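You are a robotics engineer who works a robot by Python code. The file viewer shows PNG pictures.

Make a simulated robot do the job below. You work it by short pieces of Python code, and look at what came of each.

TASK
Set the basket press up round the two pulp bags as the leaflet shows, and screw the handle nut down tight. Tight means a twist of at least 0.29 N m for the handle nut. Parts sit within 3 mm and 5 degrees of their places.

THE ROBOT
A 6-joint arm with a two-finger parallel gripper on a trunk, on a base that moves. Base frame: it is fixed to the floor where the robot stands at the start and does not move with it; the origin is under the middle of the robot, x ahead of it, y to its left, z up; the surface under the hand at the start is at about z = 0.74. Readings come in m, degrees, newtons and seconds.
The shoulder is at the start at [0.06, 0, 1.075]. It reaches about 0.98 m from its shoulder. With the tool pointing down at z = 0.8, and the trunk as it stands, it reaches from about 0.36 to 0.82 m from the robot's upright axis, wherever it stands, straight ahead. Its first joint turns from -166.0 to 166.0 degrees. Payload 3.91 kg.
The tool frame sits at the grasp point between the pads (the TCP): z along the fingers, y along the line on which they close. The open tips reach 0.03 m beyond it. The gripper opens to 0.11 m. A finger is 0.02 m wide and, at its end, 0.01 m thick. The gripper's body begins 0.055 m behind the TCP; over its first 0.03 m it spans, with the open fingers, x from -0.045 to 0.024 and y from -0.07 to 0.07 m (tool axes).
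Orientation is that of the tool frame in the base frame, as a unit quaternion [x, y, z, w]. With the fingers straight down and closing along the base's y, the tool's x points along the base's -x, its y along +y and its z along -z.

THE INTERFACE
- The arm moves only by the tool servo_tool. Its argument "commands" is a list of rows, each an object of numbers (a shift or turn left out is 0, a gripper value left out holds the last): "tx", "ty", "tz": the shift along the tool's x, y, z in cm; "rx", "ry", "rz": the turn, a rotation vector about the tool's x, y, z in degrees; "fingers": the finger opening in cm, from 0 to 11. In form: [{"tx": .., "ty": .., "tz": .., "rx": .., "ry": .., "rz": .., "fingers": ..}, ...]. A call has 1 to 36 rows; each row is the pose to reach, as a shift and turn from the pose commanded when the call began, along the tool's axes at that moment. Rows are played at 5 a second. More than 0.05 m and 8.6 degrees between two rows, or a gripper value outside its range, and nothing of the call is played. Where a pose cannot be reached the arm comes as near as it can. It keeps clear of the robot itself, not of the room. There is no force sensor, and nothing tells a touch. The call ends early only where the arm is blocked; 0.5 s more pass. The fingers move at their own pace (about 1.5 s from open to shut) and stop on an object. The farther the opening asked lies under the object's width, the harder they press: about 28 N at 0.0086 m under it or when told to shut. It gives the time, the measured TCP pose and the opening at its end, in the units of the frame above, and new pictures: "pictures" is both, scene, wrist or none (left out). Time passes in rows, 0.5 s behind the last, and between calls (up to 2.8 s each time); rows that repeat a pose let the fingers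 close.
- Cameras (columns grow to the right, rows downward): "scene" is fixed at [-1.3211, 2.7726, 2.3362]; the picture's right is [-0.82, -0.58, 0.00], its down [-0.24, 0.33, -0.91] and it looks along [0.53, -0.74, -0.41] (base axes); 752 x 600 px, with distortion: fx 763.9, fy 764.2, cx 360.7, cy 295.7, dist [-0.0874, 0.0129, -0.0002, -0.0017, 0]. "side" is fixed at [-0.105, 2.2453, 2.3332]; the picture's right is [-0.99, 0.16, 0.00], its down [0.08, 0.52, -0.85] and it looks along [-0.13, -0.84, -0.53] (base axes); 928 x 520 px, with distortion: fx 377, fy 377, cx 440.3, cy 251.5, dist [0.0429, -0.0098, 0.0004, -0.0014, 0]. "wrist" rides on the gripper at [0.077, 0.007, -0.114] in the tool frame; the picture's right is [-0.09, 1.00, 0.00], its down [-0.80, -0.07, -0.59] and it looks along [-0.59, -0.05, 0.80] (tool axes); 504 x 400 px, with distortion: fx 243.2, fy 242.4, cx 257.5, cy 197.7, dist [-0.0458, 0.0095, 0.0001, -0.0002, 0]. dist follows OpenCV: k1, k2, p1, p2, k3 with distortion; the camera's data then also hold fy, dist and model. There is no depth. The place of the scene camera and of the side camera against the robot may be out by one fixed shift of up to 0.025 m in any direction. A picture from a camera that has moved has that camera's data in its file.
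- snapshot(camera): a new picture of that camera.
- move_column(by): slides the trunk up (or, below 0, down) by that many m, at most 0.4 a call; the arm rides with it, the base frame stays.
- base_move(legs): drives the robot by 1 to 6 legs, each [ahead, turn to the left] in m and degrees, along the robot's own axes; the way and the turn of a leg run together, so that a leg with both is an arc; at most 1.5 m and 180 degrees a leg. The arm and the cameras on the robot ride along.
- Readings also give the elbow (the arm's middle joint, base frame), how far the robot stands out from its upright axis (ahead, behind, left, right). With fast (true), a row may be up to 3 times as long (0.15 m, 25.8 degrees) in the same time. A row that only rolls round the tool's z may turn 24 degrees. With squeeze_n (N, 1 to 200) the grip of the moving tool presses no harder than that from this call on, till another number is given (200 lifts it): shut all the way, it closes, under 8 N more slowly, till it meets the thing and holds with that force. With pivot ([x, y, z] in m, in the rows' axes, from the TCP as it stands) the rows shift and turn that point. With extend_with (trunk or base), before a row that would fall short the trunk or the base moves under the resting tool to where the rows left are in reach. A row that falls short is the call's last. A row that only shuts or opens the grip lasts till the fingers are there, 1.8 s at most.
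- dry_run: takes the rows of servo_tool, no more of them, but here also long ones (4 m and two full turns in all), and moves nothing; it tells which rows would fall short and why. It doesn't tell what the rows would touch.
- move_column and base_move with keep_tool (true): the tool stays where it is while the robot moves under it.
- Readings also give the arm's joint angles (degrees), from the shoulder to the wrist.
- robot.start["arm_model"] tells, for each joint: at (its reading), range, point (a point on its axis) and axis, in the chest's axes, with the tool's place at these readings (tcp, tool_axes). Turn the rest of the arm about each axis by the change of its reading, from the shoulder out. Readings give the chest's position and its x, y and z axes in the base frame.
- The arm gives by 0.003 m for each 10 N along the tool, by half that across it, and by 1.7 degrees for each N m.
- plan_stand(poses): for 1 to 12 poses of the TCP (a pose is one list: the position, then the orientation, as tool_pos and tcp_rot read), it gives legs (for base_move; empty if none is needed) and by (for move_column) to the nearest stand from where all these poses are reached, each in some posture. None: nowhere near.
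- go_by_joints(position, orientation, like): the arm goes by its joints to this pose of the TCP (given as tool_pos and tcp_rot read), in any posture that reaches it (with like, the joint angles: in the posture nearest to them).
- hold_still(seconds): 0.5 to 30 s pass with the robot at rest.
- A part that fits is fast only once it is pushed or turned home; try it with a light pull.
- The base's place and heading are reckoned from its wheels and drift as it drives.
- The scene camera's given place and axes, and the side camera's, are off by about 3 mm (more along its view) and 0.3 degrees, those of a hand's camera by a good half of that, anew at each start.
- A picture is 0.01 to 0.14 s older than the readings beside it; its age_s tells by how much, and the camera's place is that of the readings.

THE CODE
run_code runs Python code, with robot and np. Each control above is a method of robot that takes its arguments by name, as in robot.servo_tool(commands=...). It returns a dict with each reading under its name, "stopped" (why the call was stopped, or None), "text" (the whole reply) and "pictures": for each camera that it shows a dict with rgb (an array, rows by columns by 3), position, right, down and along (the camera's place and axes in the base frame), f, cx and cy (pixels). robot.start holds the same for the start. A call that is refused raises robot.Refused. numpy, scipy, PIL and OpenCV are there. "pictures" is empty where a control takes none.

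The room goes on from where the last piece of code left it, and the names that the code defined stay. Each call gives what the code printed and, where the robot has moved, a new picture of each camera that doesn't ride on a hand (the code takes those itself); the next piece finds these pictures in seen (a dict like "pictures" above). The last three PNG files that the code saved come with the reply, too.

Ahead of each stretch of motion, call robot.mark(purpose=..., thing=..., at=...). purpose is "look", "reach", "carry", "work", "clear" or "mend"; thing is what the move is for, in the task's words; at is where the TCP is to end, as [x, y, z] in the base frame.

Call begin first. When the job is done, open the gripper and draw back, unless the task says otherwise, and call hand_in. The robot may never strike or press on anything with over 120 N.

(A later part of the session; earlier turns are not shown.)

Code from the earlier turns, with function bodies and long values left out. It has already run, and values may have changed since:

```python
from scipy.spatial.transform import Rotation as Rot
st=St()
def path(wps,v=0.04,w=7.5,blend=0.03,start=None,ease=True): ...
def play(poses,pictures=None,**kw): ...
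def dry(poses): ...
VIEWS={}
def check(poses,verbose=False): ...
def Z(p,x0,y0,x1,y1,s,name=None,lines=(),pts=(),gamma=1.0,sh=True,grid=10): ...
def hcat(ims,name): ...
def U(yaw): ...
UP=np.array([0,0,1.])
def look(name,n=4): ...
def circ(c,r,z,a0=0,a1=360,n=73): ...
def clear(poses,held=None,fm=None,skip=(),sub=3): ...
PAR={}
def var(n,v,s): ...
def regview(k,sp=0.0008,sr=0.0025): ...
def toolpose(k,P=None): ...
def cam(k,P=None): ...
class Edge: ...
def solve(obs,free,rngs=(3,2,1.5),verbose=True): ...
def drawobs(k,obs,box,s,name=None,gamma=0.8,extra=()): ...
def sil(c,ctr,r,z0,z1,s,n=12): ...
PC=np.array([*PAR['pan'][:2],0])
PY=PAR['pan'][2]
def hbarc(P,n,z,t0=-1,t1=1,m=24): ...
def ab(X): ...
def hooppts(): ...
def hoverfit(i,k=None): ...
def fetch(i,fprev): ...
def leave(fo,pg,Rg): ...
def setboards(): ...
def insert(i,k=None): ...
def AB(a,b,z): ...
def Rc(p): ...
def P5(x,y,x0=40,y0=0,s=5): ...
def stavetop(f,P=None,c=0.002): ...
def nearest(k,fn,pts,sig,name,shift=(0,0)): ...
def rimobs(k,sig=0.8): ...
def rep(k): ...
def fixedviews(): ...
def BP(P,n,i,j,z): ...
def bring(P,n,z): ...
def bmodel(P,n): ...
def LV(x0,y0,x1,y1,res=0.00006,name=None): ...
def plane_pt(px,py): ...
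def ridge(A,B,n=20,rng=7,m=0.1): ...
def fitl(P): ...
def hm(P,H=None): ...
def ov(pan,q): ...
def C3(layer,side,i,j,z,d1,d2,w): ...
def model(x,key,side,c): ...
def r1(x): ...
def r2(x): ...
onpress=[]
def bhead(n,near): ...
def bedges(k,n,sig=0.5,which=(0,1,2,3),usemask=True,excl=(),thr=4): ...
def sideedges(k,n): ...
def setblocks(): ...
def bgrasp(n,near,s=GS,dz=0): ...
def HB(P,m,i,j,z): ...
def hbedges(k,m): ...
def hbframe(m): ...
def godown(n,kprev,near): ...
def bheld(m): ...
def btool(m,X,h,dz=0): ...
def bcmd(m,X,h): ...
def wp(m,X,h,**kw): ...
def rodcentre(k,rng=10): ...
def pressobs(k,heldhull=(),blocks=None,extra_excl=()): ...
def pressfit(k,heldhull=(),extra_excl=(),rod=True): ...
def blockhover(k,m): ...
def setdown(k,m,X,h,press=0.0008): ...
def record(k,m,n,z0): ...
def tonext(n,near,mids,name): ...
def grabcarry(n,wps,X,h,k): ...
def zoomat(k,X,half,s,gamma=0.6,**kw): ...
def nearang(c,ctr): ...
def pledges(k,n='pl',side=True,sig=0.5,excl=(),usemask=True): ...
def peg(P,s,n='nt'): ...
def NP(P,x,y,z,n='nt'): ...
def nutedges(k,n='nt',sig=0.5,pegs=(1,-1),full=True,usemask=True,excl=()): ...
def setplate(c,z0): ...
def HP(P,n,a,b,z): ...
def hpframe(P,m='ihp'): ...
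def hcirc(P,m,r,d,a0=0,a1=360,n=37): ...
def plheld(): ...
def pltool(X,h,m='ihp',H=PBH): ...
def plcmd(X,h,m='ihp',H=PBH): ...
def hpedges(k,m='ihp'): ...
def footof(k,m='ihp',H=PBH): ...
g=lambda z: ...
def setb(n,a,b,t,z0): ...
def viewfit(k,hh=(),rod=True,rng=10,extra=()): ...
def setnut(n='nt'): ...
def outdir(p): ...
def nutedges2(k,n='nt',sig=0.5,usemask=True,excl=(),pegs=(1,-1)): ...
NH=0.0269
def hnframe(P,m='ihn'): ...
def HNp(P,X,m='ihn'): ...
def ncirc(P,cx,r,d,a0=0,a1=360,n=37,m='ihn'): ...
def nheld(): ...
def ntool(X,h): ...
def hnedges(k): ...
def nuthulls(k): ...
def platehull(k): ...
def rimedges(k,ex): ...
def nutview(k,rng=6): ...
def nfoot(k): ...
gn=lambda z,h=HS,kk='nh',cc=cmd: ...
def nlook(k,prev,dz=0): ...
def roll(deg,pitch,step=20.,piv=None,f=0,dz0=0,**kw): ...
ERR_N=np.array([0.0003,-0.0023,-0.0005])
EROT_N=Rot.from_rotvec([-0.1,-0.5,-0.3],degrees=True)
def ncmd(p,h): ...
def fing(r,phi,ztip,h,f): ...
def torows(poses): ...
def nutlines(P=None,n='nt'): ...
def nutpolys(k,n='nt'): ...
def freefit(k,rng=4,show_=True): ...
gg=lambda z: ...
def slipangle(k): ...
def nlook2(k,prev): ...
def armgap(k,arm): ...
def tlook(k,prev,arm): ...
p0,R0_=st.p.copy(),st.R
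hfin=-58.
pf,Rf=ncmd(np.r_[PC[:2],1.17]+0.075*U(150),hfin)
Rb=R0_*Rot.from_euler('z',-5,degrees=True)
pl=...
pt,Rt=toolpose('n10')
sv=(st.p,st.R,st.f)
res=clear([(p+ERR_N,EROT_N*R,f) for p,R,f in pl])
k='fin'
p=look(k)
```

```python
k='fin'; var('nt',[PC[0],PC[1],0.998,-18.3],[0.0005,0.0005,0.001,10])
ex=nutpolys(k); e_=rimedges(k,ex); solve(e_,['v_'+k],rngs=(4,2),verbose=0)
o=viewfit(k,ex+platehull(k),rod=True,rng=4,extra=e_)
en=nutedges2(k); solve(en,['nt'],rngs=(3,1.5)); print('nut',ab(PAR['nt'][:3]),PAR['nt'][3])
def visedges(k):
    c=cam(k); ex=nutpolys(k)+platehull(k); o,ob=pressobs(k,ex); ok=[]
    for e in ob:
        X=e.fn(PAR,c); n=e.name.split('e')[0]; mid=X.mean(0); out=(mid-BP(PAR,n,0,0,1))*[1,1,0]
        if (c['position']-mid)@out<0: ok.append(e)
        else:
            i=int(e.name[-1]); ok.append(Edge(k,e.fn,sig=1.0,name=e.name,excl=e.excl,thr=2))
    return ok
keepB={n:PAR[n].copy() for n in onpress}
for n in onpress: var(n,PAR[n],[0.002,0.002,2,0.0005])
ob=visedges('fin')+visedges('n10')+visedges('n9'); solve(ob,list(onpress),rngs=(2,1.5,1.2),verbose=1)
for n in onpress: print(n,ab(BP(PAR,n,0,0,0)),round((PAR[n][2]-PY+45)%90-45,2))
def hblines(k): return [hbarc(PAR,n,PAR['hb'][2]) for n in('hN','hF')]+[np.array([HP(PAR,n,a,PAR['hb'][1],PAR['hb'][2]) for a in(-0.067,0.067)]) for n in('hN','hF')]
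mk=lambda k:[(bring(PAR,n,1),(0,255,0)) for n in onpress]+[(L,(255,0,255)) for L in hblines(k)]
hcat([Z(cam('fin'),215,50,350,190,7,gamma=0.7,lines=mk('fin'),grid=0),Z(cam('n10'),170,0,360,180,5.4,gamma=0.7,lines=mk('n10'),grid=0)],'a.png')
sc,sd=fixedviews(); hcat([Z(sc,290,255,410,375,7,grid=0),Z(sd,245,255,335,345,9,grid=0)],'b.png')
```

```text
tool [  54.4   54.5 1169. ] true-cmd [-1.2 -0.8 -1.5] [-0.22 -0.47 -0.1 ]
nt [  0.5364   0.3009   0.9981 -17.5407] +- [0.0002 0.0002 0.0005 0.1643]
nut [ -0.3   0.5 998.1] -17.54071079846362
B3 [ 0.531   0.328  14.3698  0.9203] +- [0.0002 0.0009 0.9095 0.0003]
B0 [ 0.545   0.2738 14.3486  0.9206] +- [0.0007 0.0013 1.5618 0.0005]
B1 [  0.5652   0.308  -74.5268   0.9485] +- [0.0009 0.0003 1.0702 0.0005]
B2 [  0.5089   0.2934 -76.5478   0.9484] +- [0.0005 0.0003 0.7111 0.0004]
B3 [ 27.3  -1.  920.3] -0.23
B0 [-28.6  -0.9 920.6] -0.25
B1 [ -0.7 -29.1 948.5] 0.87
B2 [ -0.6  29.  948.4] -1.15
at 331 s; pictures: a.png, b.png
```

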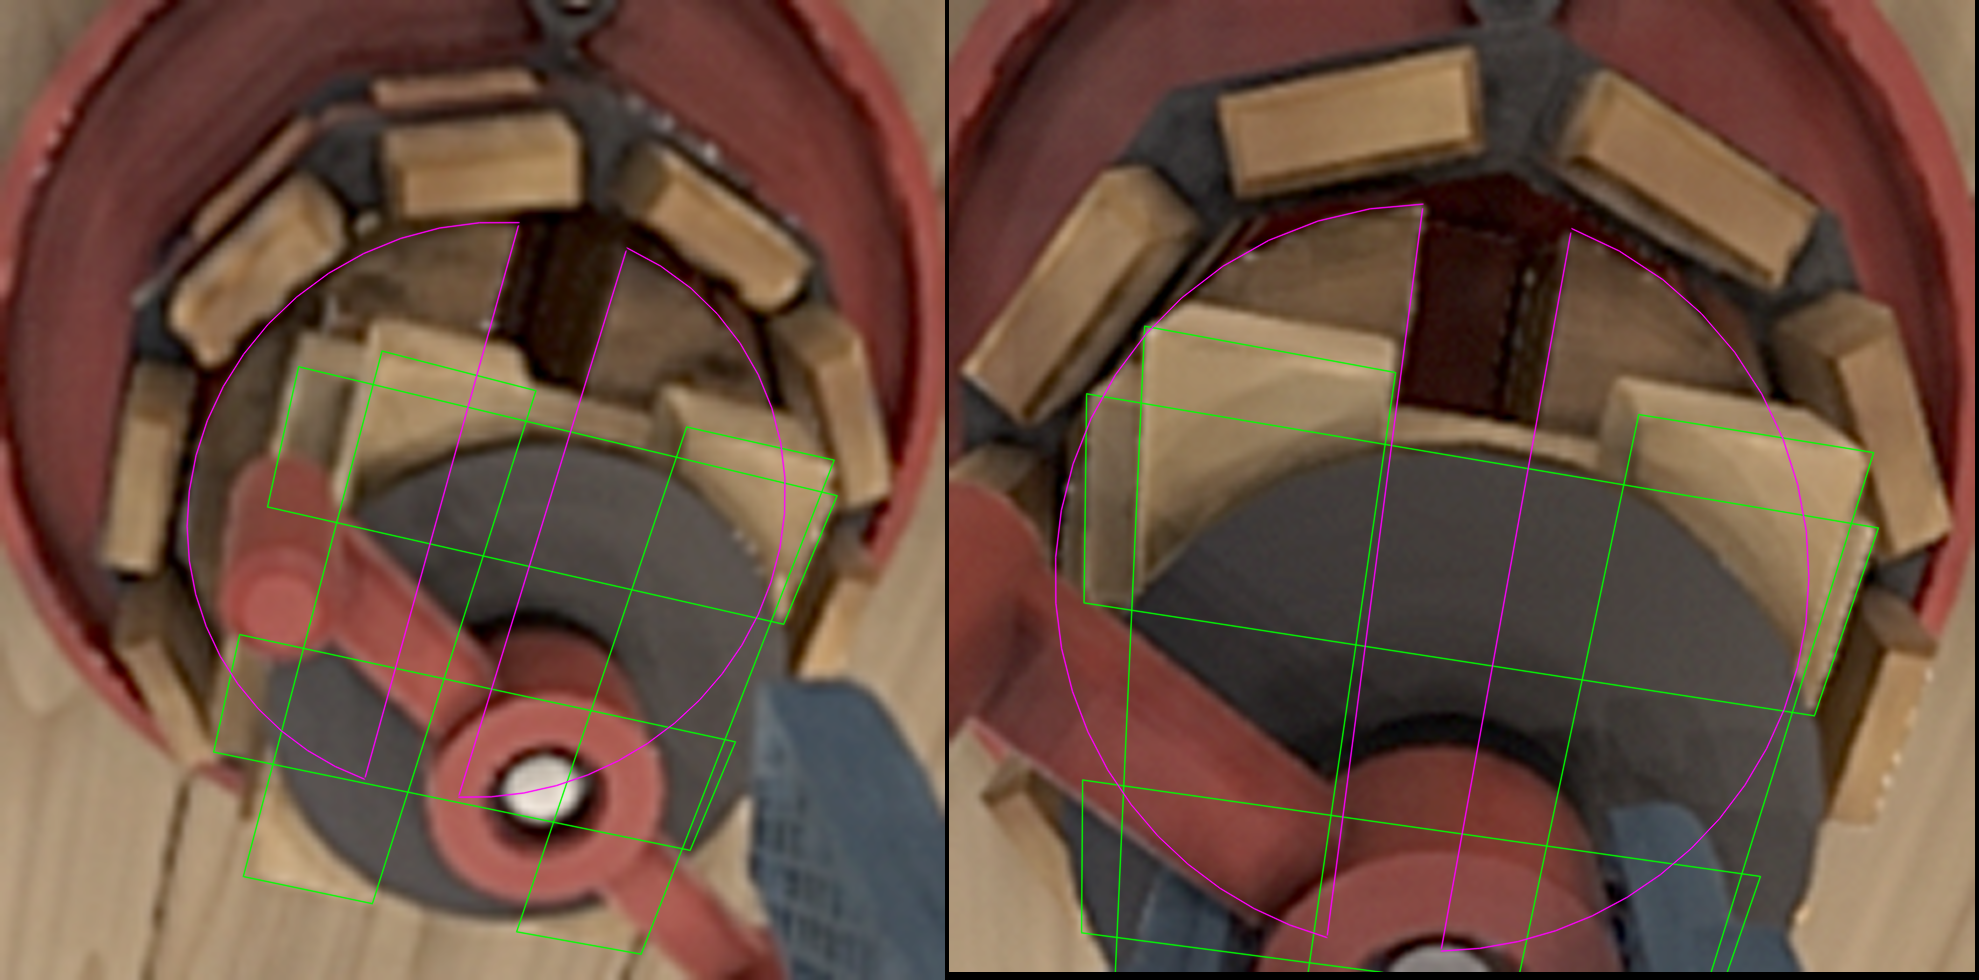

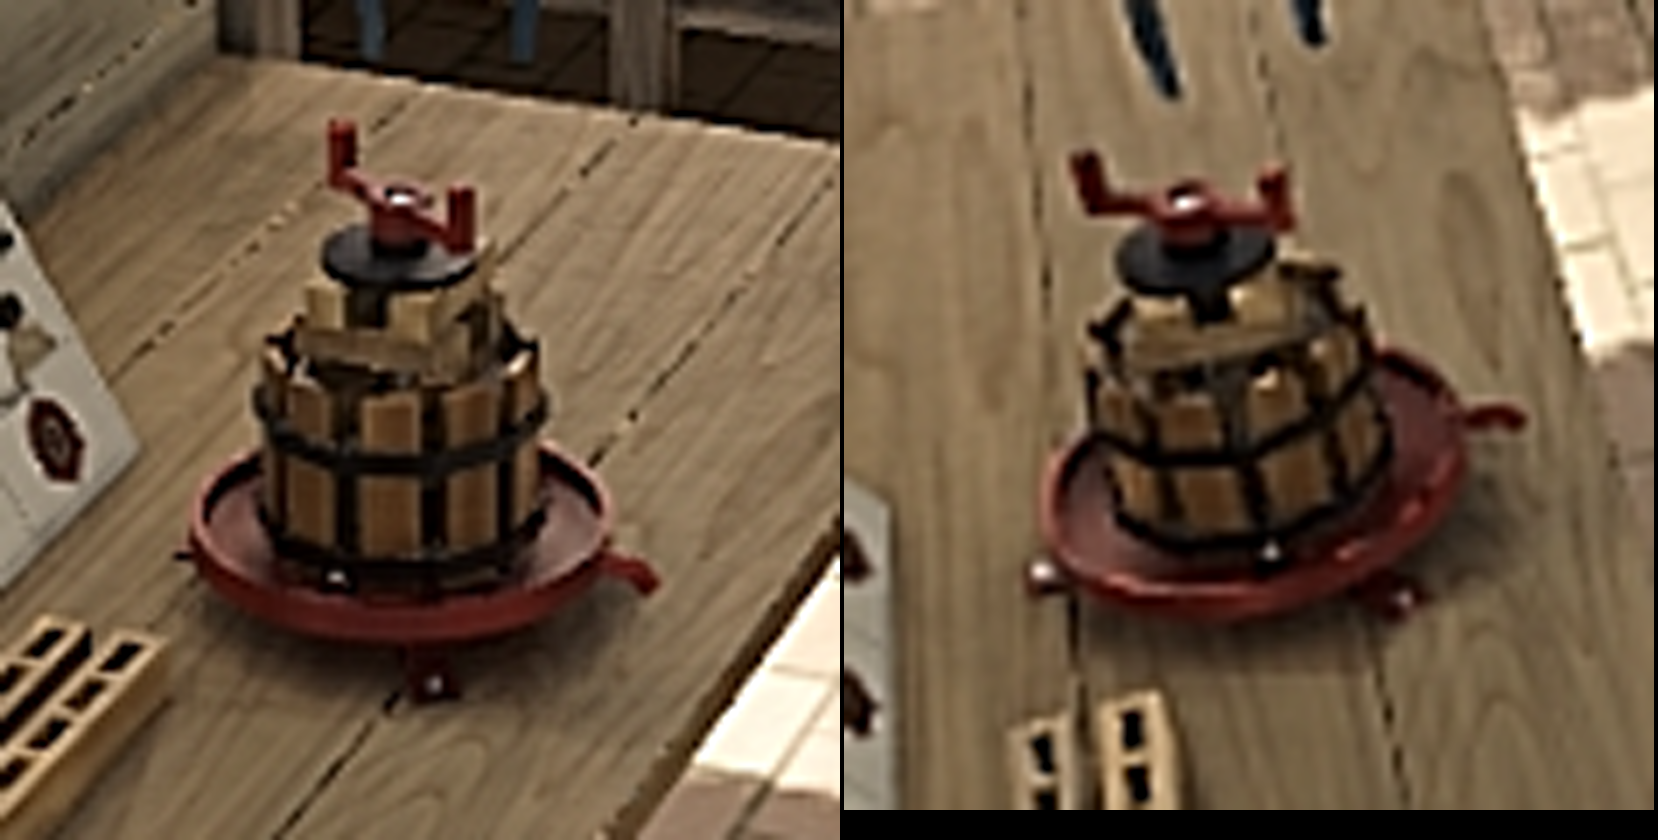

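```python
armgap('n10',-18.3); a1=PAR['nt'][3]
armgap('fin',-18.3); print(a1,PAR['nt'][3])
```

```text
nt [  0.5364   0.301    0.9976 -18.3425] +- [0.0001 0.0002 0.0002 0.1228]
   n10 hubtop 10 mean -0.00 rms 0.34
   n10 hubfar 9 mean 0.22 rms 0.25
   n10 hubfoot 7 mean 0.05 rms 0.08
   n10 pegtop 14 mean -0.16 rms 0.34
   n10 pegfoot 4 mean -1.04 rms 1.27
   n10 pegside 5 mean 0.23 rms 0.48
   n10 pegside 5 mean 0.03 rms 0.24
hub in tool [-2.6  0.3 12.2] arm angle in tool -43.3 degrees to contact [-0.4  8.7] arms at -18.34
nt [  0.536    0.301    0.9983 -18.1431] +- [0.0002 0.0003 0.0004 0.2645]
   fin hubtop 14 mean -0.12 rms 0.28
   fin hubfar 10 mean -0.04 rms 0.12
   fin hubfoot 3 mean -0.04 rms 0.12
   fin pegtop 10 mean -0.42 rms 0.67
   fin pegfoot 7 mean -0.24 rms 0.48
   fin pegside 4 mean 0.94 rms 0.95
   fin pegside 5 mean -0.30 rms 0.31
hub in tool [-67.9  34.8 154.7] arm angle in tool -39.7 degrees to contact [  0.7 128.5] arms at -18.14
-18.342542821963022 -18.143140878703015
at 331 s; pictures: a.png
```

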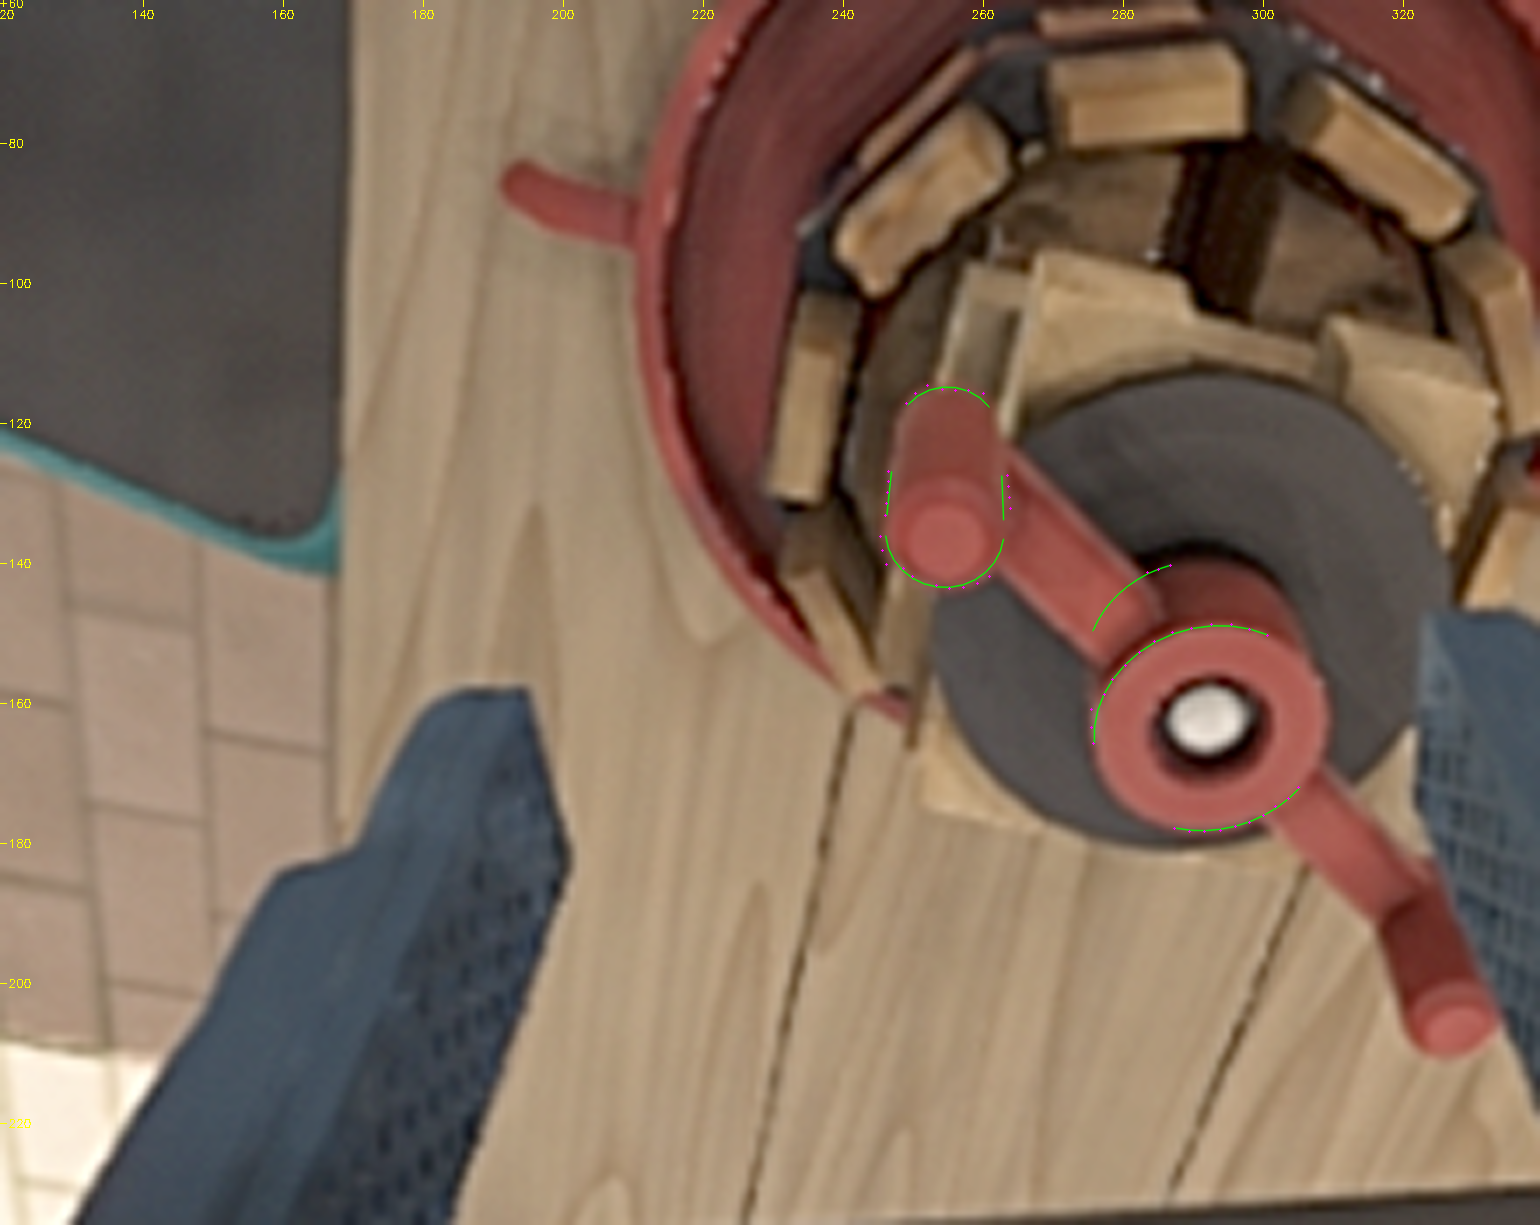

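Request:
hand_in()

```text
Handed in.
```

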